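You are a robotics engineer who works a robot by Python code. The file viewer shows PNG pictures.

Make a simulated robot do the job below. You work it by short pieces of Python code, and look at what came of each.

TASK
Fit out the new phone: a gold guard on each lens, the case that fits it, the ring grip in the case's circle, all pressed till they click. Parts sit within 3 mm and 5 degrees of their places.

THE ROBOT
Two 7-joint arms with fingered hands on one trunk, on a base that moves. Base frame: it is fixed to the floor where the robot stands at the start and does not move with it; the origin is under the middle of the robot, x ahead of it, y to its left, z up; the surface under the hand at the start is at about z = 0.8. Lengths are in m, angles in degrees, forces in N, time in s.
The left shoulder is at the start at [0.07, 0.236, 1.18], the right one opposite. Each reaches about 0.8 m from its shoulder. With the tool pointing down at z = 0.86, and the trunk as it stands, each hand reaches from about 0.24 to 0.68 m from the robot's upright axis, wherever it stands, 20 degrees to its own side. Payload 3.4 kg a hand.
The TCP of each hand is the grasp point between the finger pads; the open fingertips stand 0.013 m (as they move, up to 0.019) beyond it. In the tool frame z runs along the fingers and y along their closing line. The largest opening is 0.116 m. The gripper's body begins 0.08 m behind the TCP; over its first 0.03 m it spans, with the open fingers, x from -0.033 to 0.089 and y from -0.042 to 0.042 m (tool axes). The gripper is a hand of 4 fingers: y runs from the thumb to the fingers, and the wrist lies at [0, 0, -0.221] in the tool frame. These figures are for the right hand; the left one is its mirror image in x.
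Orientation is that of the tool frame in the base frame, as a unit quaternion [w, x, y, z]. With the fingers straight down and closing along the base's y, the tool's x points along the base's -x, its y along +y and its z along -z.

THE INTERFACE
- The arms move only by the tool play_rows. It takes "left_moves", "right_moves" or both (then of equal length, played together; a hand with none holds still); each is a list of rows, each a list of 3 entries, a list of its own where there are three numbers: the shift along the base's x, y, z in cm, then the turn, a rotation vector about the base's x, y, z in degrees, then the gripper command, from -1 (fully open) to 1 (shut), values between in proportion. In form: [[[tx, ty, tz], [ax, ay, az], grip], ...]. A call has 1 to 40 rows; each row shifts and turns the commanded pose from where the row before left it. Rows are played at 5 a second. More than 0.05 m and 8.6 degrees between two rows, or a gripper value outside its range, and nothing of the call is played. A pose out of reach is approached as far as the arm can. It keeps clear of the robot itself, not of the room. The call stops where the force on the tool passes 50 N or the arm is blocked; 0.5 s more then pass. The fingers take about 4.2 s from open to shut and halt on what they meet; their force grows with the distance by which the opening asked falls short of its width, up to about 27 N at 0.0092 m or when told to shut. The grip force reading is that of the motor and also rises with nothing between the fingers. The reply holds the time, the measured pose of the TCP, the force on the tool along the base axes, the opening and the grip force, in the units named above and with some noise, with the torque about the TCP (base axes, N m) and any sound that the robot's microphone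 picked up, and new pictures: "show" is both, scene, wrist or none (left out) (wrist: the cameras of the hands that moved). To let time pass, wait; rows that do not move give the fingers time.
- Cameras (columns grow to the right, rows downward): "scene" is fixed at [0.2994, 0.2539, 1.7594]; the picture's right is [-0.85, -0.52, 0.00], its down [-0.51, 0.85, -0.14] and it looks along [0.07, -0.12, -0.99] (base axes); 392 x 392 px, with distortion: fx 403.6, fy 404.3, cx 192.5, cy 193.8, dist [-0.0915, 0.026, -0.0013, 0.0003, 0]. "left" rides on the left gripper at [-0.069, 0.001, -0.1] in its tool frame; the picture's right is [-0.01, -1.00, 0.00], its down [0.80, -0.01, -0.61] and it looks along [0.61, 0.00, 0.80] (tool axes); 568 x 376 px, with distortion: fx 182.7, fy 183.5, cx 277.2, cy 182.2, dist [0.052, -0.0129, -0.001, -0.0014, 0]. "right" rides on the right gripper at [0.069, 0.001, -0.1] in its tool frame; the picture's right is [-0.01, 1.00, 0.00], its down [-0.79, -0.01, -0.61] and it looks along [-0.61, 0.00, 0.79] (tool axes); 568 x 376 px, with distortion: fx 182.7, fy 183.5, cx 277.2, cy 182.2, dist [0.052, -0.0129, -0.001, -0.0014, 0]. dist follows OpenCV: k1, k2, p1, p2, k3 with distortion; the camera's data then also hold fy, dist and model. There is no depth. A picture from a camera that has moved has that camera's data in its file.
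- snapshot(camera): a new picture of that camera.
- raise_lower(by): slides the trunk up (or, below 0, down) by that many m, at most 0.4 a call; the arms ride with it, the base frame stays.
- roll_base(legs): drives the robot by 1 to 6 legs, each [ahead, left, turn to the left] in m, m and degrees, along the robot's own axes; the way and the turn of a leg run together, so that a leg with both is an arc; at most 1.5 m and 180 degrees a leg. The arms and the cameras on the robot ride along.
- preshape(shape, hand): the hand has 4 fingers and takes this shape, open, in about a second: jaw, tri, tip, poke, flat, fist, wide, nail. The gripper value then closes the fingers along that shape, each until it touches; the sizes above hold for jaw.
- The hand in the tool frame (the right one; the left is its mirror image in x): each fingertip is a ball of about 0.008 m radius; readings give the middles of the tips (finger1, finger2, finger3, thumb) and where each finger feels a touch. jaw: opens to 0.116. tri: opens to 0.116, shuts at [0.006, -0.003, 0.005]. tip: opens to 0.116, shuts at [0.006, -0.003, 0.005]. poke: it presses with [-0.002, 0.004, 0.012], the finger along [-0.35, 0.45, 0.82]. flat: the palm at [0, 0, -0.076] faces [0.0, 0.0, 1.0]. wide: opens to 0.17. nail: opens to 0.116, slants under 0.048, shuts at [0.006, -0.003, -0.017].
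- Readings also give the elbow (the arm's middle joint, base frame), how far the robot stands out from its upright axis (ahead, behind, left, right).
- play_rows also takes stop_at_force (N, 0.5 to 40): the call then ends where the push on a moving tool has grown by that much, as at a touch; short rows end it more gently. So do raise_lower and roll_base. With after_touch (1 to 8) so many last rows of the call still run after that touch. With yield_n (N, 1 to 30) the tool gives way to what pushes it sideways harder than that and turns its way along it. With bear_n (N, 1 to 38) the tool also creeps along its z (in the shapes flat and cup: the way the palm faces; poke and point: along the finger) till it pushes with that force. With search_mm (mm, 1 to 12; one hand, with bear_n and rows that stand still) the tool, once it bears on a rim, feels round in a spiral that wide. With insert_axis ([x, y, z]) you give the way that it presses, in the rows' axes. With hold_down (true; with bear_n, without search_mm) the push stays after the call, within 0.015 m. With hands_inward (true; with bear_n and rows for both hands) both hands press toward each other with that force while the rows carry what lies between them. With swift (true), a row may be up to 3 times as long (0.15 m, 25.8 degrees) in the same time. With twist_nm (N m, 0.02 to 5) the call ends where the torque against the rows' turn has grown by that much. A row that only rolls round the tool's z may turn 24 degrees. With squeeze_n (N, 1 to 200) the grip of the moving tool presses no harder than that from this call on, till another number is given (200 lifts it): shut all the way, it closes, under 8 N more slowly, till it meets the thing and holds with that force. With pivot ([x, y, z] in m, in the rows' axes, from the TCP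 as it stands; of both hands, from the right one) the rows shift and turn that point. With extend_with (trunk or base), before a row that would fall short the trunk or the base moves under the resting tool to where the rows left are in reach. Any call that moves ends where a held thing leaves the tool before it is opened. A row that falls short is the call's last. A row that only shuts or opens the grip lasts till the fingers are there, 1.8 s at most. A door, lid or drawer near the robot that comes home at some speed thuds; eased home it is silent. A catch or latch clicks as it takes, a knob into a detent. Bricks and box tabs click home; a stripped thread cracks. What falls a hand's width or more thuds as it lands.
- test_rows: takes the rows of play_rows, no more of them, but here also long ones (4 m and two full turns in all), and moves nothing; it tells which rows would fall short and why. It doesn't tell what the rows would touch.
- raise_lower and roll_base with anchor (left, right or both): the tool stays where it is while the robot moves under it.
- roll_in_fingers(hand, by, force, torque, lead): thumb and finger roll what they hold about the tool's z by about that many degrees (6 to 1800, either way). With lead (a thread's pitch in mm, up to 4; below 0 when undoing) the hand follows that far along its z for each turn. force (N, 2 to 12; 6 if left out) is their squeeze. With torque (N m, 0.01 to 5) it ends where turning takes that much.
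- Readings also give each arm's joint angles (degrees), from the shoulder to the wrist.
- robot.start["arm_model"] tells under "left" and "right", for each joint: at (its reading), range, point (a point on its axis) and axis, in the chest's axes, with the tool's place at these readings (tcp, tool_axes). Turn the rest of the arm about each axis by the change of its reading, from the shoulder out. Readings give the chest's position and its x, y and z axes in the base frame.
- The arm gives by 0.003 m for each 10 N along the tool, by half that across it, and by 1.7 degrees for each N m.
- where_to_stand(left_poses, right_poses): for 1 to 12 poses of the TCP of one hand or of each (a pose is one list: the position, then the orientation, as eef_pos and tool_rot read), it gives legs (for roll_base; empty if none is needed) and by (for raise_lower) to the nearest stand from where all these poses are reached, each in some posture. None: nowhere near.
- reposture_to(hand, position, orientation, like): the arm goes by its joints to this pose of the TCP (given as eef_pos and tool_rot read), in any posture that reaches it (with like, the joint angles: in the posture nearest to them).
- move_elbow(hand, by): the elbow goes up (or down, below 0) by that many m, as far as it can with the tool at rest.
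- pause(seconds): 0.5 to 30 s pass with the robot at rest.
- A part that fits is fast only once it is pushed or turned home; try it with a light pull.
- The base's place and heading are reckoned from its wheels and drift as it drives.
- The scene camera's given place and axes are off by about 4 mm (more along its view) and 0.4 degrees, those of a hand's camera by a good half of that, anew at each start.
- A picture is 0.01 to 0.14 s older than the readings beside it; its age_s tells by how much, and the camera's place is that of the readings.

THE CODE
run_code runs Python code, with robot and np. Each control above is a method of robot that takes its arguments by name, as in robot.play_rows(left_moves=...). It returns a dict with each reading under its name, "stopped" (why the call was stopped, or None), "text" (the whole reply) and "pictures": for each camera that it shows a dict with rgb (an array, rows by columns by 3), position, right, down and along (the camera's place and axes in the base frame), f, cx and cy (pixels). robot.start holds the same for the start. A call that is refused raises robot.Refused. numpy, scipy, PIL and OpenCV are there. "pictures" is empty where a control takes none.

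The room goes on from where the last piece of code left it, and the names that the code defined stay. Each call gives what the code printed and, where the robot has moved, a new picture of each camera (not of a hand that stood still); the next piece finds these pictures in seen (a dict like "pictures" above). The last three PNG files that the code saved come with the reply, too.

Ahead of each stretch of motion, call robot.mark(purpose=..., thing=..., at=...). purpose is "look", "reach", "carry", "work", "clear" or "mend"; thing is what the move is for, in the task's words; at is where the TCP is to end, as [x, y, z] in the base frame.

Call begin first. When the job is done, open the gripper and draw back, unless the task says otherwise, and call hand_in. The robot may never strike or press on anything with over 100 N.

Request:
begin()

```text
The code runs in /workdir/runs/start0.
clock: 0.0
left_eef_pos: [0.3081, 0.3369, 1.0755]
left_tool_rot: [-0.001, 0.0, 1.0, -0.001]
left_contact_force: [-0.3, -0.1, -0.2]
left_wrist_torque: [0.01, -0.03, -0.02]
left_gripper_width: 0.1163
left_gripper_force: 0.1
left_shape: jaw
left_fingertips: [[-0.0189, 0.0659, 0.0048], [0.019, 0.0656, 0.0059], [0.0192, -0.0663, 0.0046], [-0.0198, -0.0661, 0.005]]
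left_joint angles: [36.3, 104.4, -14.8, 133.6, -66.1, 97.6, -51.1]
left_elbow: [0.056, 0.5059, 1.2449]
right_eef_pos: [0.411, 0.0024, 1.1004]
right_tool_rot: [-0.001, 0.0, 1.0, -0.001]
right_contact_force: [0.1, 0.5, 0.0]
right_wrist_torque: [-0.02, 0.02, -0.03]
right_gripper_width: 0.116
right_gripper_force: 0.0
right_shape: jaw
right_fingertips: [[0.0194, 0.0659, 0.005], [-0.0192, 0.0657, 0.0049], [-0.0192, -0.066, 0.0054], [0.0189, -0.0667, 0.0047]]
right_joint angles: [99.3, 15.2, -75.1, 93.6, -79.6, 106.5, 171.1]
right_elbow: [0.335, -0.2788, 1.2307]
trunk travel left (down, up): [-0.687, 0.253]
robot x, y, heading: [0.0005, -0.0021, 0.1]
stands out: [0.452, 0.263, 0.577, 0.343]
chest position: [0.0014, 0.0013, 1.1806]
chest axes: [[1.0, 0.0, -0.0021], [0.0, 1.0, -0.0013], [0.0021, 0.0013, 1.0]]
at 0 s; pictures: scene, right, left
```

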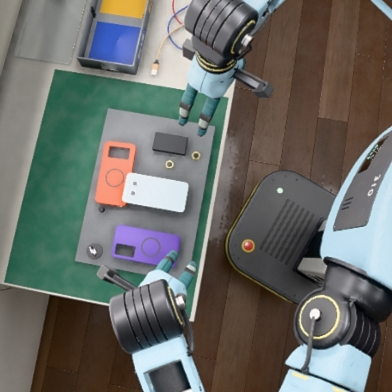

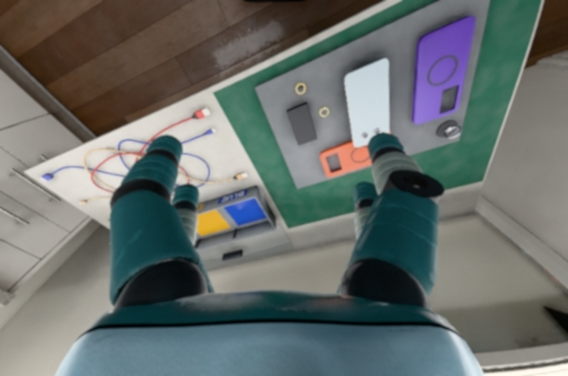

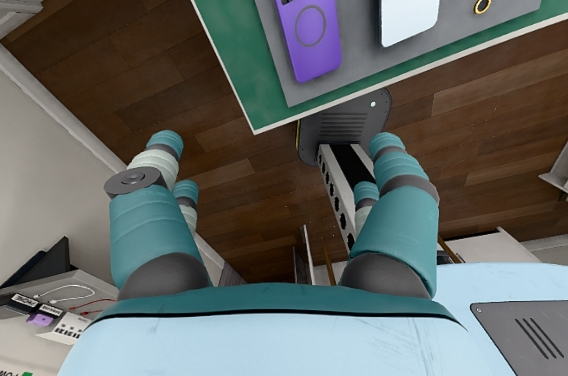

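```python
import cv2, numpy as np
from PIL import Image
S=robot.start
print(S.keys())
P=S['pictures']
for k,p in P.items():
    print(k,{a:(b if a!='rgb' else b.shape) for a,b in p.items()})
def up(p,box,s,name):
    im=p['rgb'] if isinstance(p,dict) else p
    x0,y0,x1,y1=box
    c=cv2.resize(im[y0:y1,x0:x1],None,fx=s,fy=s,interpolation=cv2.INTER_CUBIC)
    Image.fromarray(c).save(name)
up(P['scene'],(65,100,225,290),6,'a.png')
up(P['right'],(250,0,500,200),5,'b.png')
up(P['left'],(240,0,540,130),4,'c.png')
print(S['arm_model'])
```

```text
dict_keys(['stopped', 'text', 'clock', 'left_eef_pos', 'left_tool_rot', 'left_contact_force', 'left_wrist_torque', 'left_gripper_width', 'left_gripper_force', 'left_shape', 'left_fingertips', 'left_joint angles', 'left_elbow', 'right_eef_pos', 'right_tool_rot', 'right_contact_force', 'right_wrist_torque', 'right_gripper_width', 'right_gripper_force', 'right_shape', 'right_fingertips', 'right_joint angles', 'right_elbow', 'trunk travel left (down, up)', 'robot x, y, heading', 'stands out', 'chest position', 'chest axes', 'pictures', 'arm_model'])
scene {'position': array([0.2994, 0.2539, 1.7594]), 'right': array([-0.854 , -0.5203,  0.    ]), 'down': array([-0.5149,  0.8453, -0.1425]), 'along': array([ 0.0741, -0.1217, -0.9898]), 'f': 403.6, 'cx': 192.5, 'cy': 193.8, 'fy': 404.3, 'dist': array([-0.0915,  0.026 , -0.0013,  0.0003,  0.    ]), 'model': 'radial', 'age_s': 0.121, 'rgb': (392, 392, 3)}
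right {'position': array([0.3451, 0.0032, 1.2003]), 'right': array([ 0.0084,  1.    , -0.001 ]), 'down': array([ 0.796 , -0.0061,  0.6052]), 'along': array([ 0.6052, -0.0058, -0.7961]), 'f': 182.7, 'cx': 277.2, 'cy': 182.2, 'fy': 183.5, 'dist': array([ 0.052 , -0.0129, -0.001 , -0.0014,  0.    ]), 'model': 'radial', 'age_s': 0.037, 'rgb': (376, 568, 3)}
left {'position': array([0.3775, 0.3358, 1.1753]), 'right': array([ 0.0076, -1.    ,  0.0022]), 'down': array([-0.7944, -0.0047,  0.6074]), 'along': array([-0.6074, -0.0064, -0.7944]), 'f': 182.7, 'cx': 277.2, 'cy': 182.2, 'fy': 183.5, 'dist': array([ 0.052 , -0.0129, -0.001 , -0.0014,  0.    ]), 'model': 'radial', 'age_s': 0.044, 'rgb': (376, 568, 3)}
{'left': {'at': [36.34, 104.38, -14.75, 133.57, -66.06, 97.62, -51.15], 'range': [[-66.0, 170.0], [-23.0, 147.0], [-147.0, 147.0], [2.0, 144.0], [-164.0, 164.0], [-115.0, 115.0], [-172.0, 172.0]], 'point': [[0.0675, 0.1677, 0.0005], [0.0675, 0.2346, 0.0005], [0.0554, 0.314, 0.017], [0.0537, 0.5012, 0.0663], [0.1438, 0.4622, 0.091], [0.303, 0.3338, 0.1186], [0.3032, 0.3339, 0.0636]], 'axis': [[0.0, -1.0, -0.0013], [0.8043, -0.0008, 0.5942], [0.1476, -0.9684, -0.201], [0.3519, 0.2414, -0.9044], [-0.7715, 0.622, -0.1341], [0.6273, 0.7788, 0.0033], [-0.0033, -0.0017, 1.0]], 'slides': [False, False, False, False, False, False, False], 'tcp': [0.3037, 0.3342, -0.1028], 'tool_axes': [[-1.0, 0.0, -0.0033], [0.0, 1.0, 0.0017], [0.0033, 0.0017, -1.0]]}, 'right': {'at': [99.32, 15.19, -75.09, 93.64, -79.56, 106.49, 171.15], 'range': [[-66.0, 170.0], [-23.0, 147.0], [-147.0, 147.0], [2.0, 144.0], [-164.0, 164.0], [-115.0, 115.0], [-172.0, 172.0]], 'point': [[0.0675, -0.1707, 0.0], [0.0675, -0.2376, -0.0001], [0.1456, -0.2591, 0.0129], [0.3338, -0.2826, 0.0516], [0.3757, -0.1964, 0.0845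], [0.406, -0.001, 0.1435], [0.4062, -0.0009, 0.0885]], 'axis': [[0.0, -1.0, -0.0013], [0.1641, 0.0013, -0.9865], [0.952, -0.2622, 0.158], [-0.225, -0.2495, 0.9419], [0.1467, 0.947, 0.2859], [-0.9881, 0.154, -0.0029], [0.0032, 0.0017, -1.0]], 'slides': [False, False, False, False, False, False, False], 'tcp': [0.4067, -0.0006, -0.078], 'tool_axes': [[-1.0, 0.0, -0.0032], [0.0, 1.0, 0.0017], [0.0032, 0.0017, -1.0]]}}
at 0 s; pictures: a.png, b.png, c.png
```

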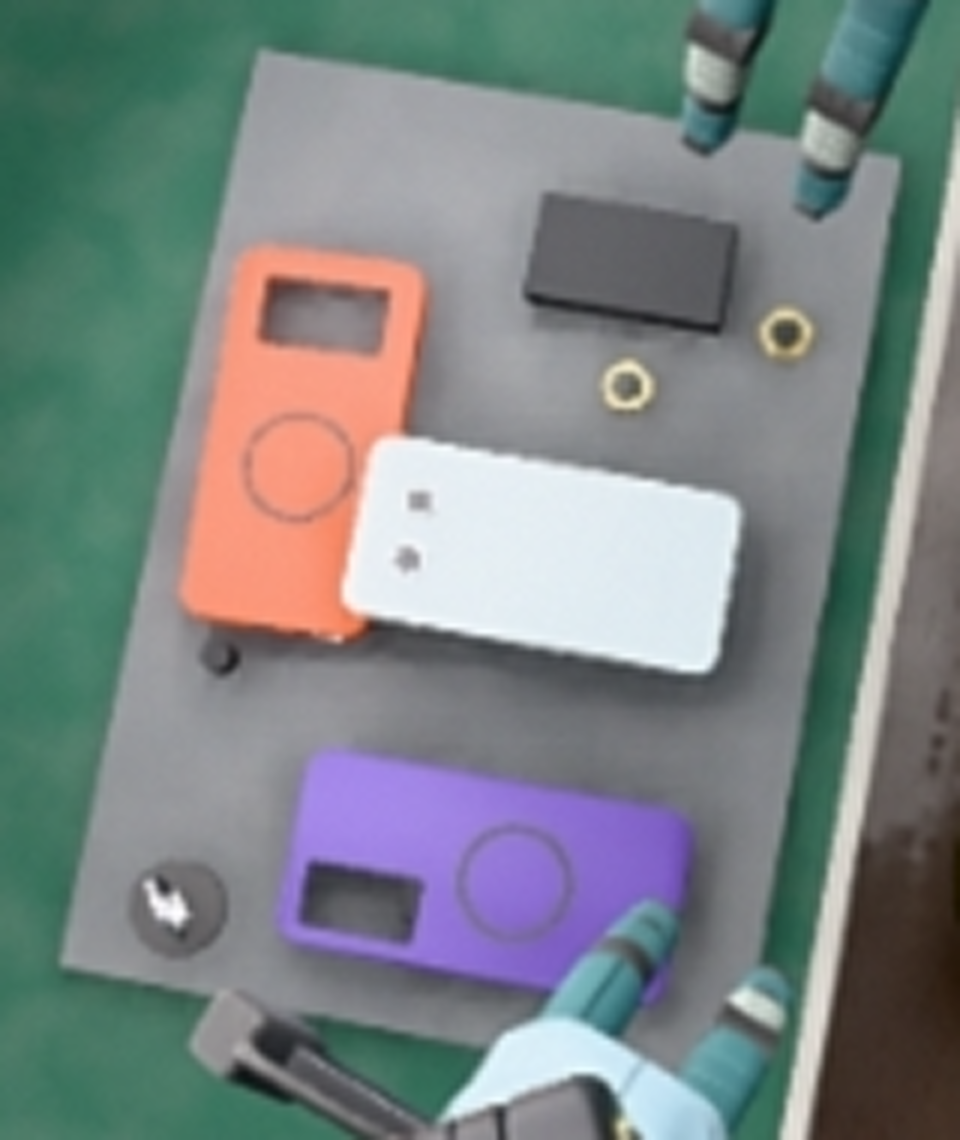

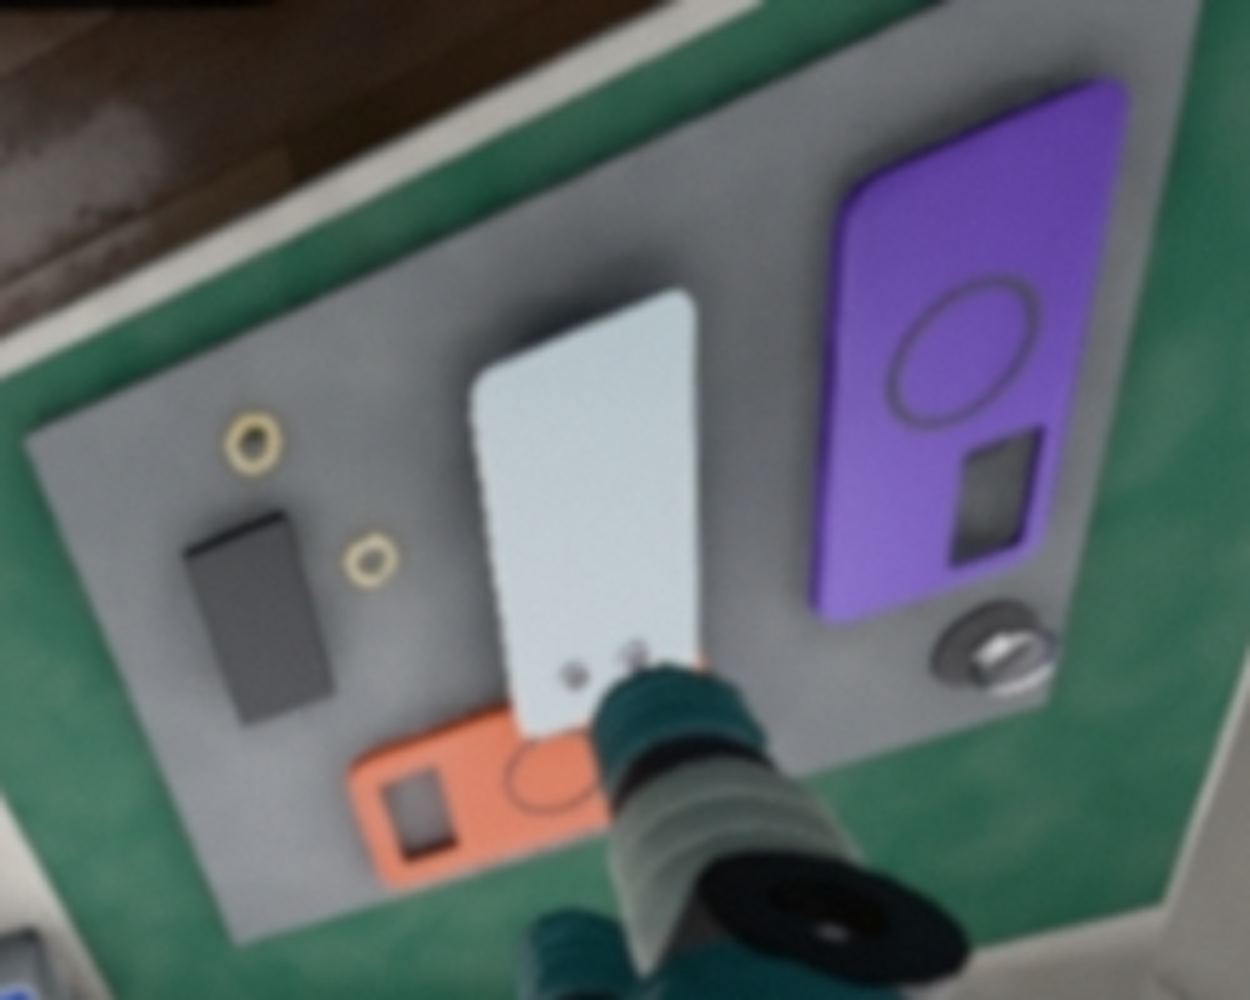

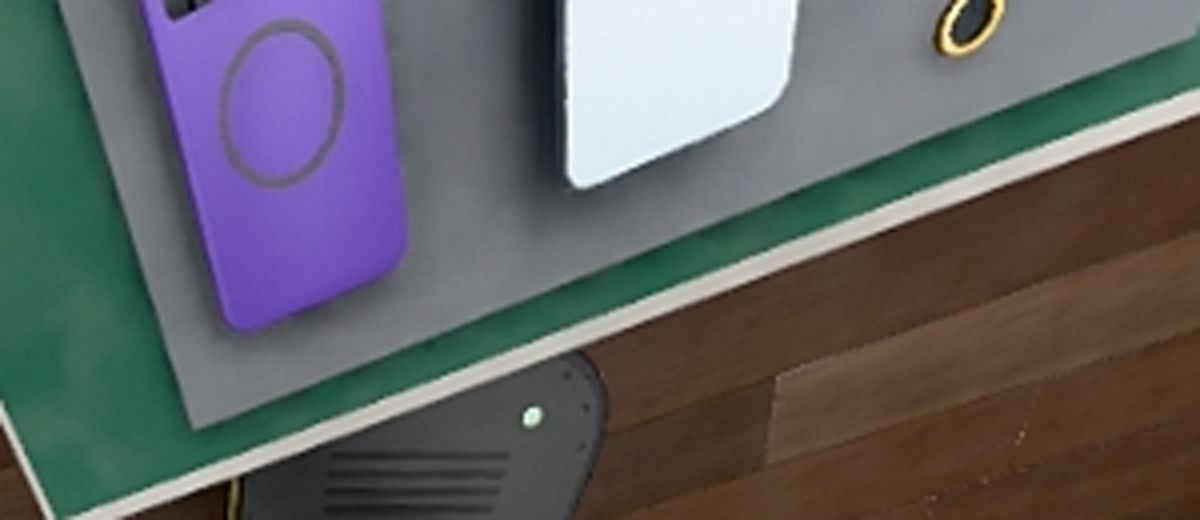

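```python
def K(p): return np.array([[p['f'],0,p['cx']],[0,p['fy'],p['cy']],[0,0,1.]])
def Rm(p): return np.stack([p['right'],p['down'],p['along']],1)
def ray(p,uv):
    n=cv2.undistortPointsIter(np.array(uv,float).reshape(-1,1,2),K(p),np.array(p['dist']),None,None,(3,100,1e-10)).reshape(-1,2)
    d=np.c_[n,np.ones(len(n))]@Rm(p).T
    return d/np.linalg.norm(d,axis=1)[:,None]
def onz(p,uv,z):
    d=ray(p,uv); o=np.array(p['position'])
    r=o+d*((z-o[2])/d[:,2])[:,None]
    return r[0] if np.ndim(uv)==1 else r
def proj(p,X):
    X=np.array(X,float); c=(X.reshape(-1,3)-p['position'])@Rm(p)
    r=cv2.projectPoints(c,np.zeros(3),np.zeros(3),K(p),np.array(p['dist']))[0].reshape(-1,2)
    return r[0] if X.ndim==1 else r
def tri(obs):
    A=np.zeros((3,3));b=np.zeros(3)
    for p,uv in obs:
        d=ray(p,uv)[0];M=np.eye(3)-np.outer(d,d);A+=M;b+=M@p['position']
    X=np.linalg.solve(A,b)
    return X,[np.round(proj(p,X)-uv,1) for p,uv in obs]
def avg(cam,n=8):
    ps=[]
    for i in range(n):
        r=robot.snapshot(camera=cam); ps.append(r['pictures'][cam])
    q=dict(ps[-1]); q['f32']=np.mean([p['rgb'].astype(np.float32) for p in ps],0); q['rgb']=q['f32'].round().astype(np.uint8)
    for k in ['position','right','down','along']: q[k]=np.mean([p[k] for p in ps],0)
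    return q
np.set_printoptions(precision=4,suppress=True,linewidth=150)
A0={c:avg(c) for c in ['scene','right','left']}
r=robot.snapshot(camera='scene');print(r['text'])
def un(xy,box,s): return np.array([(xy[0]+.5)/s-.5+box[0],(xy[1]+.5)/s-.5+box[1]])
sa=lambda *xy:(A0['scene'],un(xy,(65,100),6))
ra=lambda *xy:(A0['right'],un(xy,(250,0),5))
la=lambda *xy:(A0['left'],un(xy,(240,0),4))
for n,o in dict(g1=[sa(786,334),ra(253,443),la(970,18)],g2=[sa(627,385),ra(371,560)],lens1=[sa(420,501),ra(573,675)],lens2=[sa(407,559),ra(634,655)],
  pcirc=[sa(516,883),ra(963,353),la(282,103)],matc=[sa(900,158),ra(25,440)],matc2=[sa(260,48),ra(240,944)],matc3=[sa(62,965),ra(1047,705)],
  phc=[sa(712,670),ra(688,291),la(573,187)],phc2=[sa(738,500),ra(475,378),la(785,97)],ocirc=[sa(299,467),ra(556,775)],ring=[sa(178,908),ra(990,645)],box=[sa(738,225),ra(186,555)],box2=[sa(543,192),ra(243,725)],owin=[sa(325,315),ra(418,815)]).items():
    print(n,*tri(o))
up(A0['scene'],(80,125,210,225),9,'a.png')
up(A0['right'],(280,50,410,190),8,'b.png')
up(A0['scene'],(75,200,195,280),9,'c.png')
```

```text
taken
g1 [0.4144 0.0491 0.8113] [array([ 0.4, -1.9]), array([ 1.7, -1.7]), array([-0.8, -1.2])]
g2 [0.4612 0.1015 0.7987] [array([-0.8, -0.9]), array([ 0.6, -1.5])]
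lens1 [0.5015 0.1872 0.8262] [array([-0.8, -1. ]), array([ 0.8, -1.4])]
lens2 [0.4933 0.2094 0.8268] [array([-0.8, -0.9]), array([ 0.7, -1.3])]
pcirc [0.391  0.2904 0.8207] [array([-0.1, -2.2]), array([ 1.4, -1.6]), array([-2.3,  0.5])]
matc [ 0.4175 -0.0426  0.7841] [array([-0.8, -1. ]), array([ 0.4, -1.7])]
matc2 [0.6647 0.0591 0.8054] [array([-0.2, -1.2]), array([ 0.8, -0.8])]
matc3 [0.5305 0.4162 0.7998] [array([-1.2, -1.2]), array([ 1.3, -1.8])]
phc [0.3685 0.1825 0.8363] [array([-0.3, -1.9]), array([ 1.9, -2.7]), array([-1.5, -0.6])]
phc2 [0.3923 0.1202 0.8371] [array([ 0.7, -1.8]), array([ 1.8, -1.3]), array([-1.6, -0.9])]
ocirc [0.5536 0.1991 0.8156] [array([-1. , -1.6]), array([ 1.1, -1.7])]
ring [0.5017 0.373  0.8026] [array([-0.9, -0.9]), array([ 1. , -1.5])]
box [0.4559 0.0229 0.8075] [array([-0.6, -0.9]), array([ 0.6, -1.4])]
box2 [0.5309 0.0518 0.8089] [array([-0.5, -1.2]), array([ 0.8, -1.2])]
owin [0.5793 0.141  0.8094] [array([-0.6, -1.3]), array([ 0.9, -1.2])]
at 0 s; pictures: a.png, b.png, c.png
```

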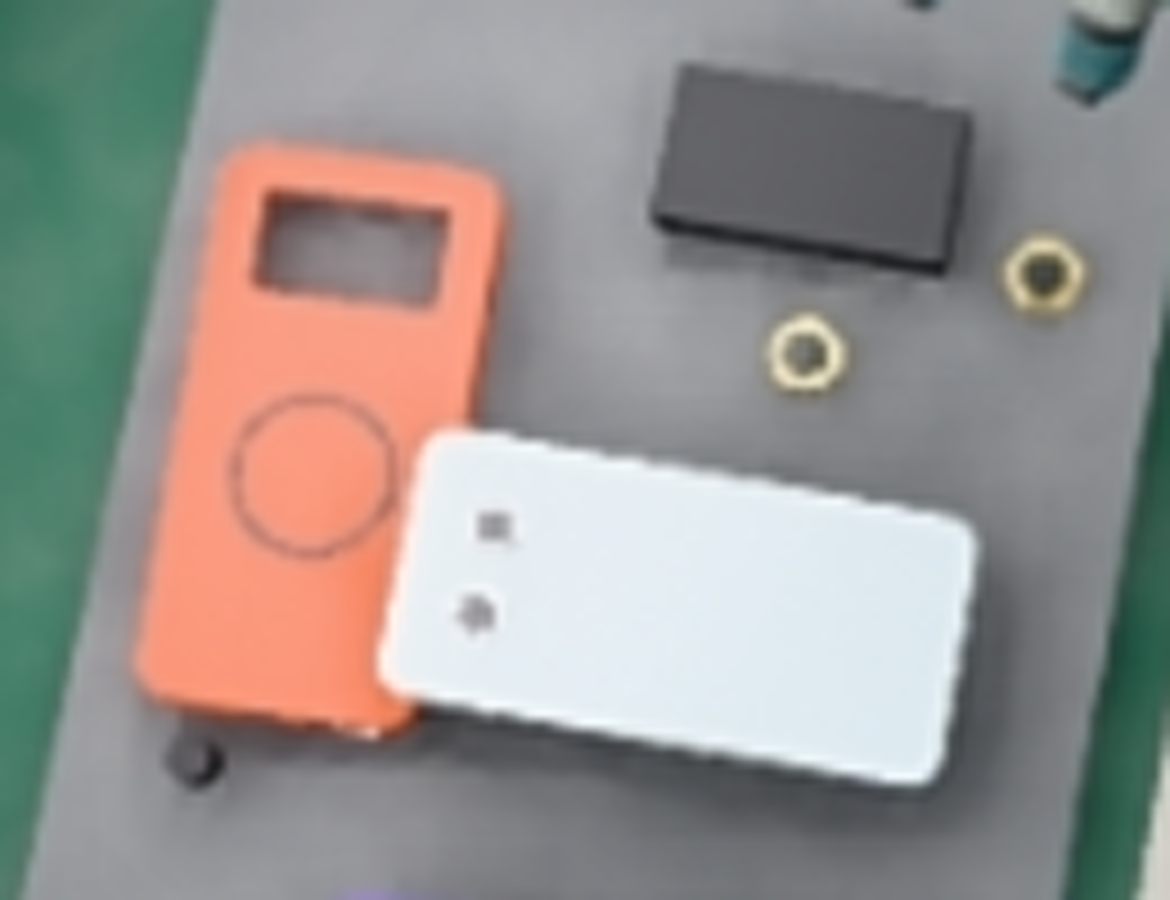

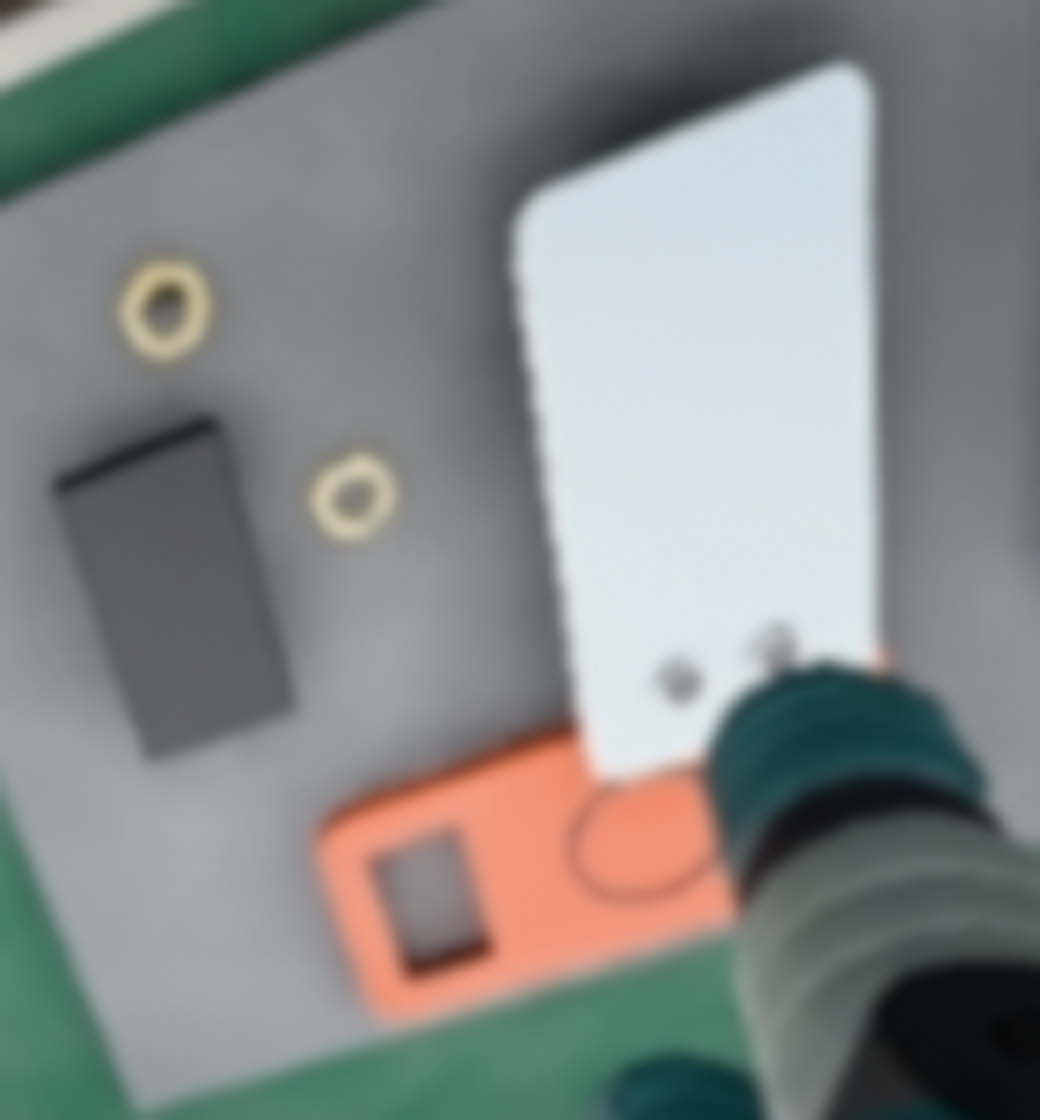

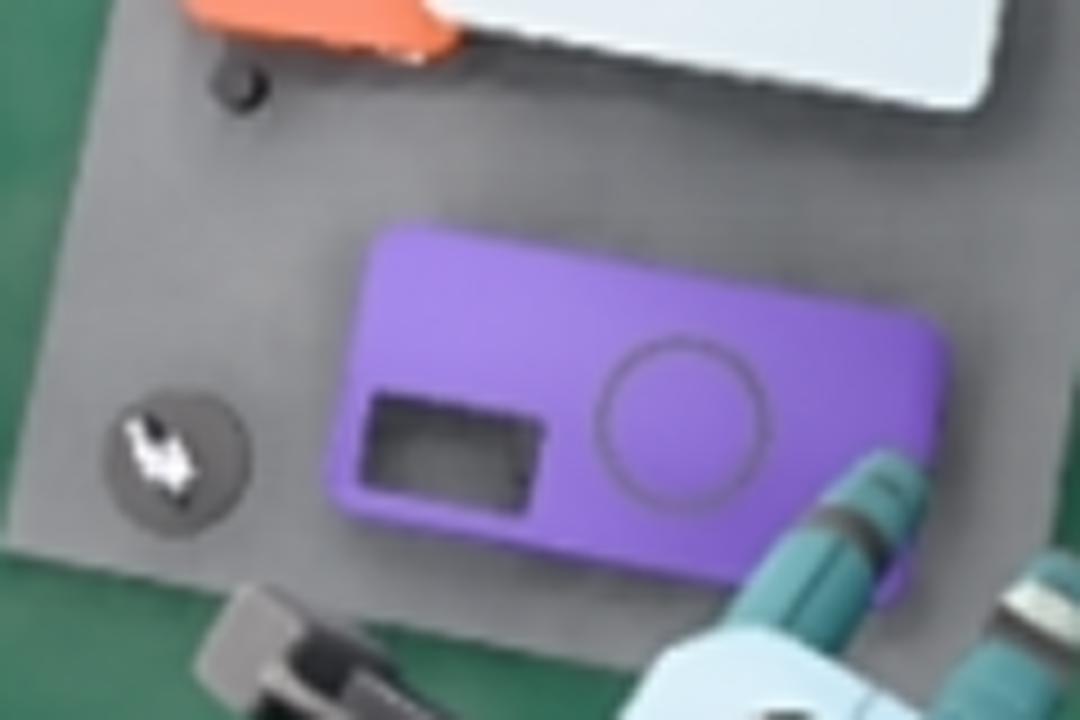

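```python
from scipy.spatial.transform import Rotation as Ro
from scipy.interpolate import CubicSpline, PchipInterpolator
def Rq(q): return Ro.from_quat([q[1],q[2],q[3],q[0]]).as_matrix()
R0=np.diag([-1.,1,-1])
def Ryaw(a): return Ro.from_euler('z',a,degrees=True).as_matrix()@R0
def yaw_of(R): return np.degrees(np.arctan2(-R[0,1],R[1,1]))
def gv(w): return float(np.clip(1-2*w/0.116,-1,1))
def ease(n):
    t=np.linspace(0,1,n+1); return 0.35*t+0.65*(3*t**2-2*t**3)
def rows(pts,dyaw,g,n,rv=None):
    pts=np.array(pts,float); s=np.r_[0,np.cumsum(np.linalg.norm(np.diff(pts,axis=0),axis=1)+1e-9)]; s/=s[-1]
    e=ease(n); X=PchipInterpolator(s,pts)(e)
    rv=np.array([0,0,dyaw]) if rv is None else np.array(rv)
    gs=[g]*n if np.isscalar(g) else list(np.linspace(g[0],g[1],n+1)[1:])
    return [[[float(v) for v in (X[i+1]-X[i])*100],[float(v) for v in rv*(e[i+1]-e[i])],float(gs[i])] for i in range(n)]
def rep(r):
    global last
    last=r
    R=Rq(r['left_tool_rot'])
    print('stopped',r['stopped'],'| t',r['clock'],'pos',r['left_eef_pos'],'yaw %.2f'%yaw_of(R),'z-axis',R[:,2],'F',r['left_contact_force'],'T',r['left_wrist_torque'],'w',r['left_gripper_width'],'gf',r['left_gripper_force'])
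    print(' tips',r['left_fingertips'])
    for l in r['text'].split('\n'):
        if not l.startswith(('clock','left_eef','left_tool','left_contact_force:','left_wrist','left_gripper','left_fingertips','right_','trunk','robot x','stands','chest','left_elbow','left_shape')): print('  ',l)
# phone axis from the scene picture
for n,xy,z in [('ph1',(470,431),.83),('ph2',(950,512),.83),('ph3',(420,699),.83),('ph4',(900,783),.83),('c1',(217,185),.812),('c2',(135,660),.812)]:
    print(n,onz(A0['scene'],un(xy,(80,125),9),z))
L0=np.array(S['left_eef_pos']);Rr0=np.array(S['right_eef_pos'])
lm=rows([L0,[0.412,0.052,0.89]],-68,gv(.034),18)
rm=rows([Rr0,[0.37,-0.22,1.10]],0,-1,11)+[[[0,0,0],[0,0,0],-1]]*7
print(robot.test_rows(left_moves=lm,right_moves=rm)['text'])
```

```text
ph1 [0.5171 0.1707 0.83  ]
ph2 [0.3989 0.1237 0.83  ]
ph3 [0.4903 0.2367 0.83  ]
ph4 [0.373  0.1906 0.83  ]
c1 [0.6164 0.1479 0.812 ]
c2 [0.5644 0.2672 0.812 ]
every row is in reach
left fingertips at the last pose, as now bent (base frame): [[0.479, 0.058, 0.885], [0.465, 0.094, 0.885], [0.342, 0.044, 0.885], [0.356, 0.009, 0.885]]
right fingertips at the last pose, as now bent (base frame): [[0.35, -0.155, 1.096], [0.388, -0.155, 1.096], [0.388, -0.287, 1.096], [0.35, -0.287, 1.096]]
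at 0 s; pictures: scene
```

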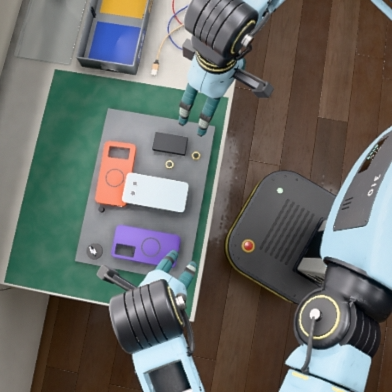

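```python
robot.mark(purpose='reach',thing='first gold guard',at=[0.418,0.046,0.82])
r=robot.preshape(shape='nail',hand='left');rep(r)
lm=rows([L0,[0.385,0.17,1.03],[0.412,0.062,0.95]],-68.4,gv(.034),18)
rm=rows([Rr0,[0.37,-0.24,1.10]],0,-1,10)+[[[0,0,0],[0,0,0],-1]]*8
r=robot.play_rows(left_moves=lm,right_moves=rm);rep(r)
A1={c:avg(c) for c in ['scene','left']};A1['r']=r
up(A1['left'],(0,0,568,376),2.5,'a.png')
```

```text
stopped None | t 0.9 pos [0.3078, 0.3368, 1.0759] yaw 0.00 z-axis [-0.002 -0.002 -1.   ] F [0.8, -0.1, -0.2] T [0.06, 0.0, 0.0] w 0.1163 gf 0.1
 tips [[-0.0189, 0.0659, 0.0048], [0.019, 0.0656, 0.0059], [0.0192, -0.0663, 0.0046], [-0.0198, -0.0661, 0.005]]
   left_joint angles: [36.4, 104.4, -14.8, 133.6, -65.9, 97.7, -51.2]
stopped None | t 7.4 pos [0.4118, 0.0622, 0.9509] yaw -68.24 z-axis [-0.0005  0.0028 -1.    ] F [-0.4, 0.0, -0.3] T [0.01, 0.0, -0.02] w 0.034 gf 0.1
 tips [[-0.0194, 0.0257, -0.0164], [0.019, 0.025, -0.017], [0.0188, -0.0252, -0.0169], [-0.0189, -0.0249, -0.0181]]
   left_joint angles: [92.9, 31.0, -94.2, 109.5, -88.8, 86.6, -80.0]
   left joints allow a turn about the tool's z of: [90.0, -250.0]
   right joints allow a turn about the tool's z of: [20.0, -320.0]
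at 7 s; pictures: scene, right, left, a.png
```

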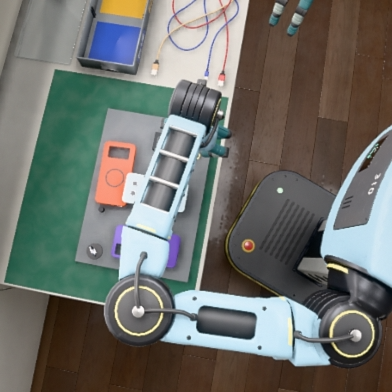

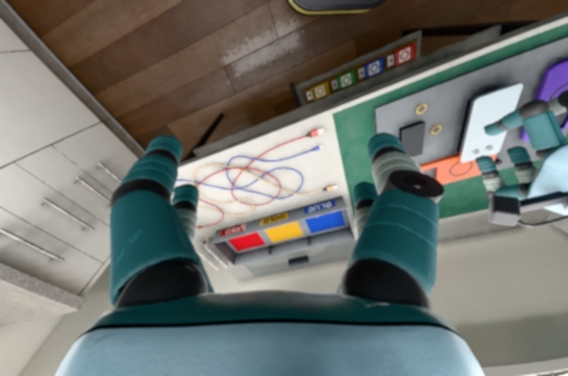

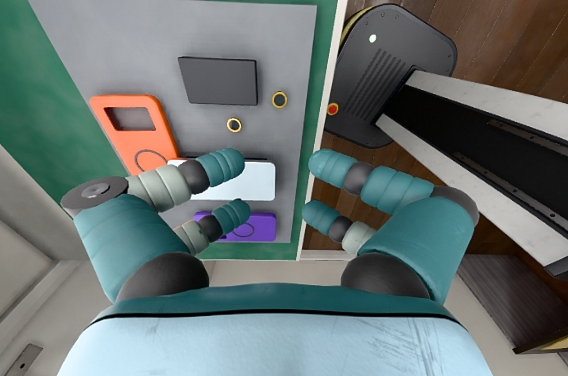

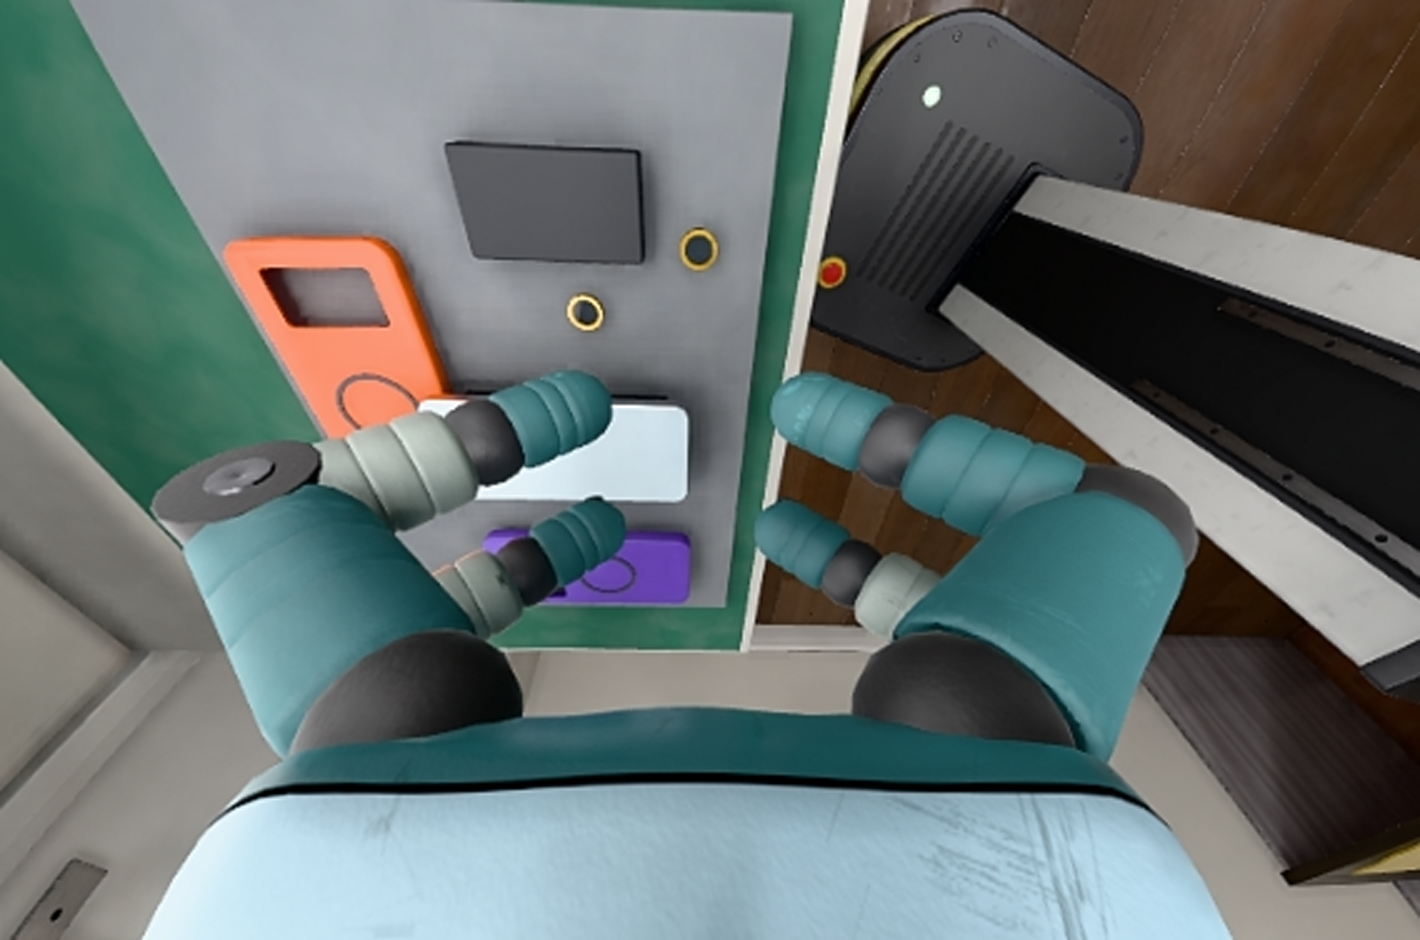

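```python
A1['right']=avg('right')
up(A1['left'],(170,45,310,145),9,'a.png')
up(A1['right'],(365,70,535,190),7,'b.png')
up(A1['left'],(80,85,300,250),6,'c.png')
print(r['text'])
```

```text
clock: 7.4
left_eef_pos: [0.4118, 0.0622, 0.9509]
left_tool_rot: [-0.001, 0.561, 0.828, 0.001]
left_contact_force: [-0.4, 0.0, -0.3]
left_wrist_torque: [0.01, 0.0, -0.02]
left_gripper_width: 0.034
left_gripper_force: 0.1
left_shape: nail
left_fingertips: [[-0.0194, 0.0257, -0.0164], [0.019, 0.025, -0.017], [0.0188, -0.0252, -0.0169], [-0.0189, -0.0249, -0.0181]]
left_joint angles: [92.9, 31.0, -94.2, 109.5, -88.8, 86.6, -80.0]
left_elbow: [0.3196, 0.3525, 1.1911]
right_eef_pos: [0.3685, -0.2425, 1.1008]
right_tool_rot: [-0.001, 0.0, 1.0, 0.0]
right_contact_force: [-0.3, 0.8, 0.1]
right_wrist_torque: [0.0, -0.01, -0.02]
right_gripper_width: 0.116
right_gripper_force: 0.0
right_shape: jaw
right_fingertips: [[0.0194, 0.0659, 0.005], [-0.0192, 0.0657, 0.0049], [-0.0192, -0.066, 0.0054], [0.0189, -0.0667, 0.0047]]
right_joint angles: [110.5, 66.5, -84.2, 122.5, -69.3, 106.0, 149.3]
right_elbow: [0.1953, -0.4784, 1.2274]
left joints allow a turn about the tool's z of: [90.0, -250.0]
right joints allow a turn about the tool's z of: [20.0, -320.0]
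trunk travel left (down, up): [-0.687, 0.253]
robot x, y, heading: [0.0005, -0.0021, 0.1]
stands out: [0.492, 0.263, 0.411, 0.542]
chest position: [0.0024, -0.0019, 1.1803]
chest axes: [[1.0, 0.0, -0.0025], [0.0, 1.0, 0.0007], [0.0025, -0.0007, 1.0]]
at 7 s; pictures: a.png, b.png, c.png
```

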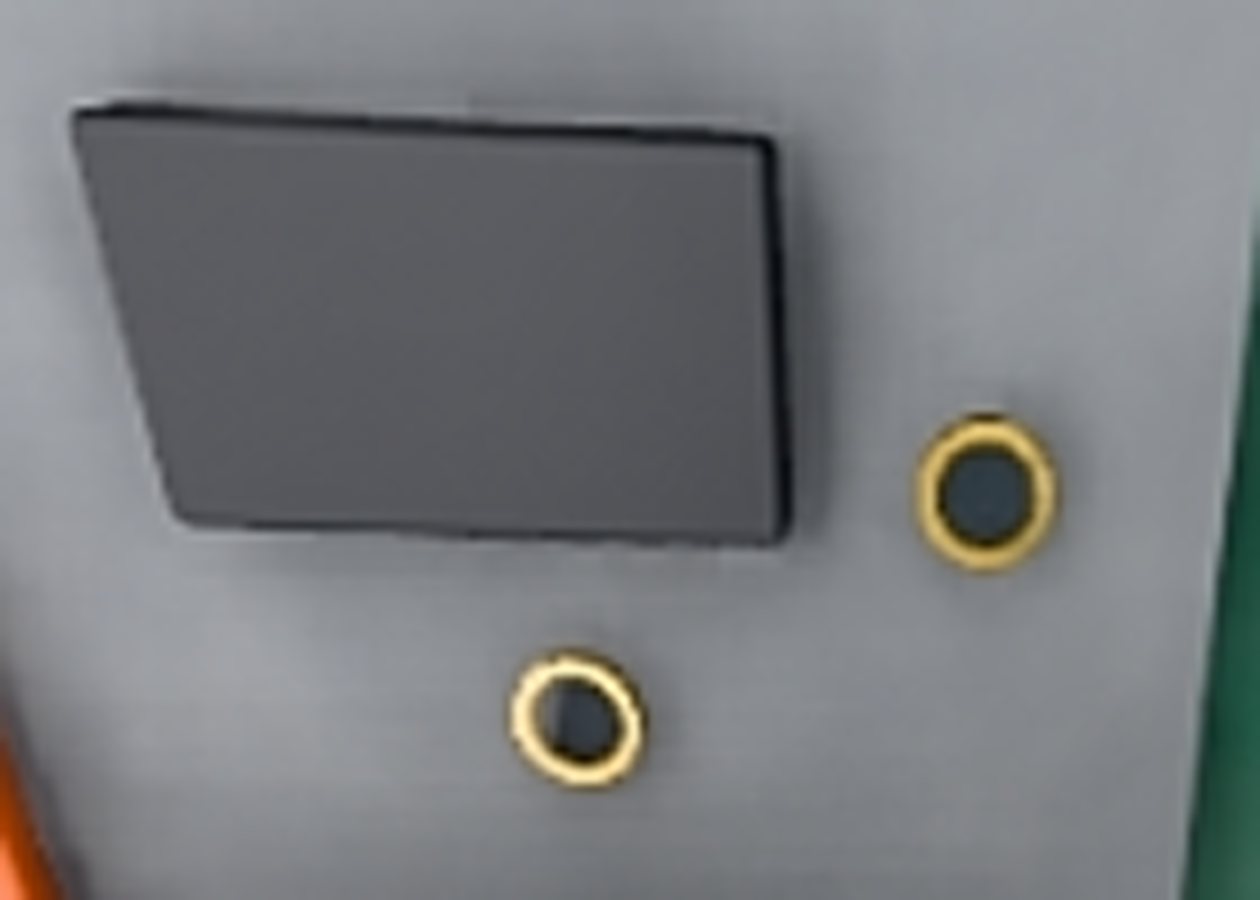

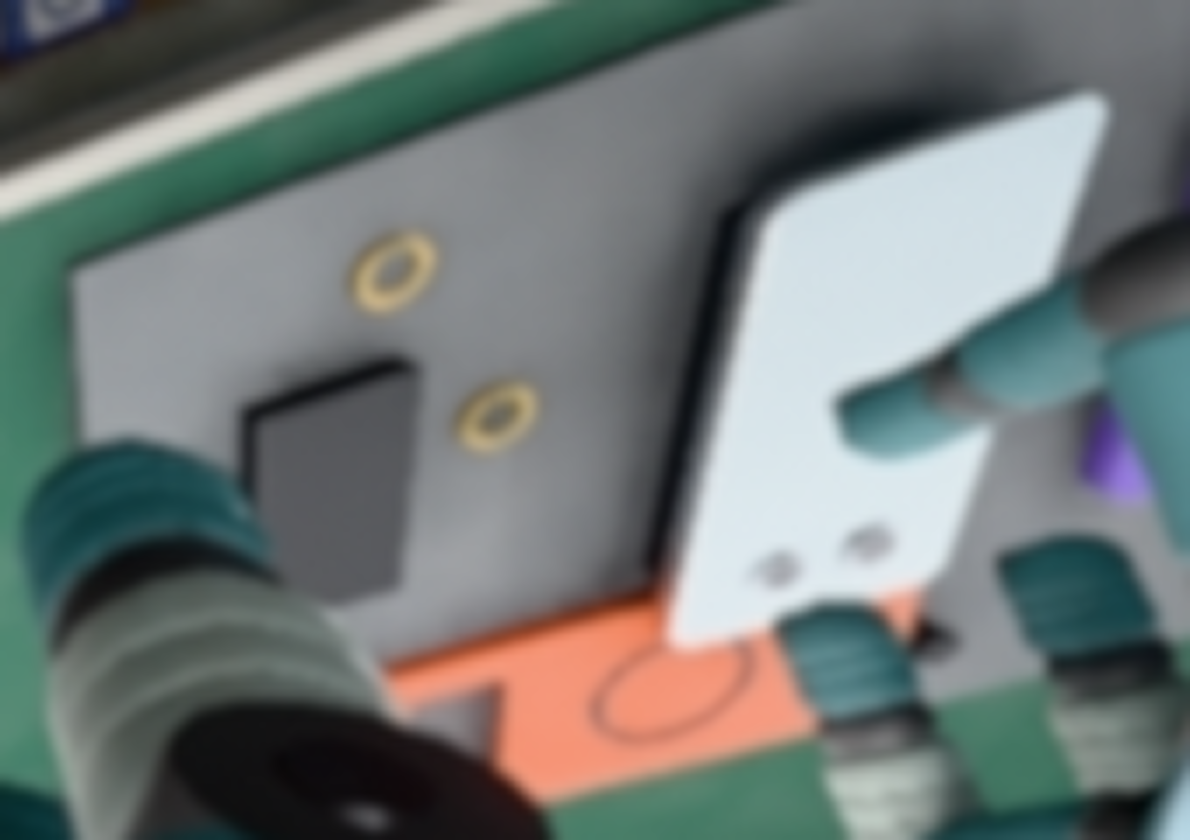

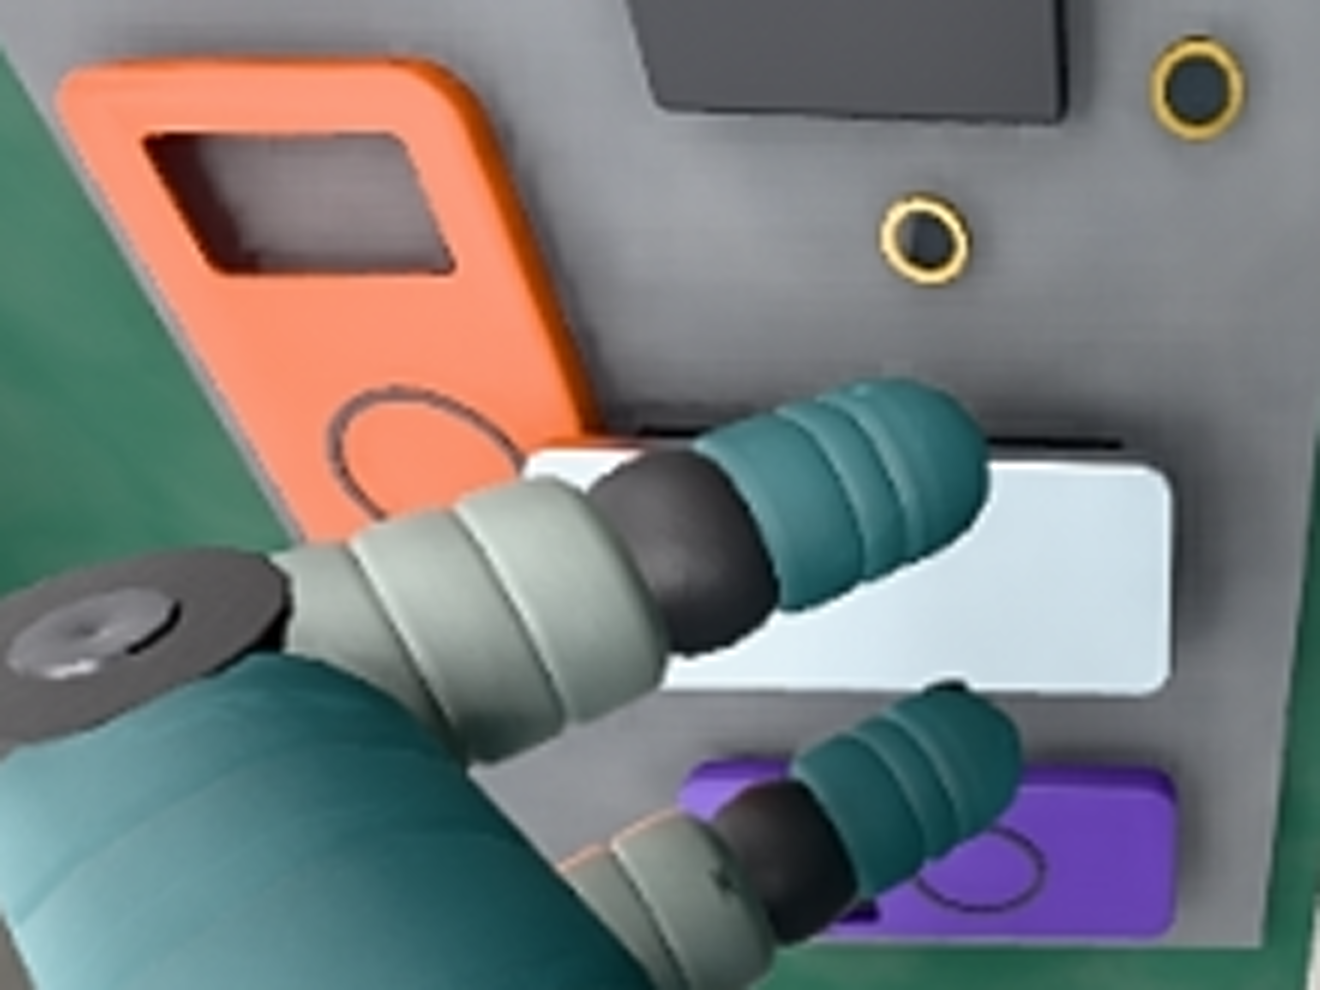

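```python
from scipy.optimize import least_squares
V={'s0':('scene',A0['scene']),'r0':('right',A0['right']),'l0':('left',A0['left']),'l1':('left',A1['left']),'r1':('right',A1['right'])}
OB=[]
def add(v,box,s,sig=0.3,**k):
    for n,xy in k.items(): OB.append((v,n,un(xy,box,s),sig))
add('s0',(80,125),9,0.2,g1=(1044,274),g2=(806,355),lens1=(494,526),lens2=(476,613),ocirc=(314,476))
add('s0',(80,125),9,0.5,bA=(682,63),bB=(972,111),bC=(945,262),bD=(654,213),wA=(265,190),wB=(452,211),wC=(437,310),wD=(251,290))
add('s0',(65,100),6,0.5,m1=(900,158),m2=(260,48),m3=(62,965),pcirc=(516,883))
add('r0',(280,50),8,0.3,g1=(165,312),g2=(353,498),lens1=(679,680),lens2=(776,650))
add('r0',(280,50),8,0.6,bA=(150,762),bB=(57,497),bC=(218,432),bD=(297,711),wA=(408,979),wB=(370,853),wC=(460,826),wD=(492,952))
add('r0',(250,0),5,0.6,m1=(25,440),m2=(240,944),m3=(1047,705),pcirc=(962,356))
add('l0',(240,0),4,0.5,g1=(970,17),m4=(193,430),pcirc=(282,106))
add('l1',(170,45),9,0.2,g1=(986,495),g2=(576,721))
add('l1',(170,45),9,0.5,bA=(74,120),bB=(762,148),bC=(775,541),bD=(180,520))
add('l1',(80,85),6,0.5,wA=(142,135),wB=(403,135),wC=(458,272),wD=(218,275),m4=(1262,946),pcirc=(978,869))
add('l1',(0,0),2.5,0.6,m1=(792,14))
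add('r1',(365,70),7,0.3,g1=(396,272),g2=(499,417),lens1=(779,568),lens2=(872,542))
add('r1',(365,70),7,0.6,bB=(255,420),bC=(416,368),bD=(400,585),m1=(72,270),wC=(502,682),ocirc=(673,685))
CE={c:np.zeros(6) for c in ['scene','left','right']}
def cor(p,cam=None,e=None):
    e=CE[cam] if e is None else e
    R=Rm(p); q=dict(p); q['position']=p['position']+R@e[:3]
    R2=R@Ro.from_rotvec(e[3:]).as_matrix(); q['right'],q['down'],q['along']=R2.T
    return q
EQ=[['m1','m2','m3','m4'],['bA','bB','bC','bD'],['wA','wB','wC','wD','ocirc'],['lens1','lens2']]
FIX=[]   # (view, world point, uv, sigma)
ZFIX={}
def BA(verbose=False):
    global PT
    names=sorted({o[1] for o in OB}); cams=list(CE); vs=list(V)
    X0=[tri([(V[v][1],uv) for v,n,uv,s in OB if n==m])[0] for m in names]
    def f(x):
        E={c:x[6*i:6*i+6] for i,c in enumerate(cams)}; D=x[18:18+6*len(vs)].reshape(-1,6); X=dict(zip(names,x[18+6*len(vs):].reshape(-1,3)))
        C={v:cor(V[v][1],e=E[V[v][0]]+D[i]) for i,v in enumerate(vs)}
        res=[(proj(C[v],X[n])-uv)/s for v,n,uv,s in OB]
        res+=[(proj(C[v],W)-uv)/s for v,W,uv,s in FIX]
        for c in cams: res.append(E[c]/(np.array([.003,.003,.006,.005,.005,.005])*(1 if c=='scene' else .6)))
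        res.append((D/np.array([.0004]*3+[.001]*3)).ravel())
        for g in EQ: res.append(np.array([(X[a][2]-X[g[0]][2])/.0002 for a in g[1:]]))
        for n,(z,s) in ZFIX.items(): res.append([(X[n][2]-z)/s])
        return np.concatenate(res)
    s=least_squares(f,np.r_[np.zeros(18+6*len(vs)),np.ravel(X0)],x_scale=.001,loss='soft_l1')
    sd=np.sqrt(np.diag(np.linalg.inv(s.jac.T@s.jac)))
    for i,c in enumerate(cams): CE[c]=s.x[6*i:6*i+6]; print(c,CE[c],sd[6*i:6*i+6])
    PT=dict(zip(names,s.x[18+6*len(vs):].reshape(-1,3)))
    for n,d in zip(names,sd[18+6*len(vs):].reshape(-1,3)): print(n,PT[n],d)
    print('cost',s.cost,len(OB))
    for i,o in enumerate(OB):
        if np.abs(s.fun[2*i:2*i+2]).max()>2: print('  big',o[:2],s.fun[2*i:2*i+2]*o[3])
BA()
def tipsw(r): return np.array(r['left_eef_pos'])+np.array(r['left_fingertips'])@Rq(r['left_tool_rot']).T
def draw(p,box,s,curves,name,cols=None):
    x0,y0,x1,y1=box
    c=cv2.resize(p['rgb'][y0:y1,x0:x1],None,fx=s,fy=s,interpolation=cv2.INTER_CUBIC).copy()
    for i,W in enumerate(curves):
        uv=(proj(p,np.array(W).reshape(-1,3))-[x0,y0]+.5)*s-.5
        cv2.polylines(c,[(uv*16).round().astype(np.int32)],False,(255,0,0) if cols is None else cols[i],1,cv2.LINE_AA,4)
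    Image.fromarray(c).save(name)
def circ(c,rad,n=(0,0,1)):
    n=np.array(n,float);n/=np.linalg.norm(n);a=np.cross(n,[1,0.1,0]);a/=np.linalg.norm(a);b=np.cross(n,a);t=np.linspace(0,2*np.pi,73)[:,None]
    return np.array(c)+rad*(np.cos(t)*a+np.sin(t)*b)
p=cor(A1['left'],'left')
draw(p,(170,130,400,250),6,[circ(t,.008,t-p['position']) for t in tipsw(A1['r'])],'a.png')
```

```text
scene [ 0.0004 -0.001   0.0012  0.0045  0.0001  0.003 ] [0.0026 0.003  0.0039 0.0033 0.0029 0.0033]
left [-0.0014 -0.0005 -0.0016 -0.0005  0.0014 -0.0012] [0.0014 0.0015 0.002  0.0026 0.0025 0.0026]
right [ 0.0016 -0.0007 -0.0028  0.0012 -0.0029  0.0029] [0.0015 0.0015 0.0022 0.0029 0.0031 0.0026]
bA [0.5272 0.0501 0.8196] [0.0017 0.0013 0.0027]
bB [0.4542 0.0217 0.8196] [0.0014 0.0011 0.0027]
bC [0.4397 0.0614 0.8196] [0.0014 0.0012 0.0027]
bD [0.5121 0.0895 0.8196] [0.0016 0.0013 0.0027]
g1 [0.4151 0.0477 0.8115] [0.0012 0.001  0.0026]
g2 [0.459  0.0994 0.8104] [0.0014 0.0011 0.0027]
lens1 [0.4987 0.1836 0.8372] [0.0016 0.0013 0.0027]
lens2 [0.4908 0.2054 0.8372] [0.0015 0.0013 0.0027]
m1 [ 0.4133 -0.0403  0.8063] [0.0013 0.0012 0.0028]
m2 [0.6647 0.0562 0.8063] [0.0025 0.0018 0.0028]
m3 [0.529  0.4104 0.8063] [0.0023 0.0022 0.0028]
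m4 [0.2774 0.3145 0.8063] [0.0013 0.0014 0.0028]
ocirc [0.5514 0.1959 0.8186] [0.0018 0.0014 0.0028]
pcirc [0.3917 0.2887 0.8241] [0.0013 0.0013 0.0028]
wA [0.6044 0.1359 0.8186] [0.0021 0.0015 0.0028]
wB [0.5583 0.1159 0.8186] [0.0018 0.0014 0.0028]
wC [0.5484 0.1414 0.8186] [0.0018 0.0014 0.0028]
wD [0.594  0.1618 0.8186] [0.002  0.0016 0.0028]
cost 16.160023844571693 59
at 7 s; pictures: a.png
```

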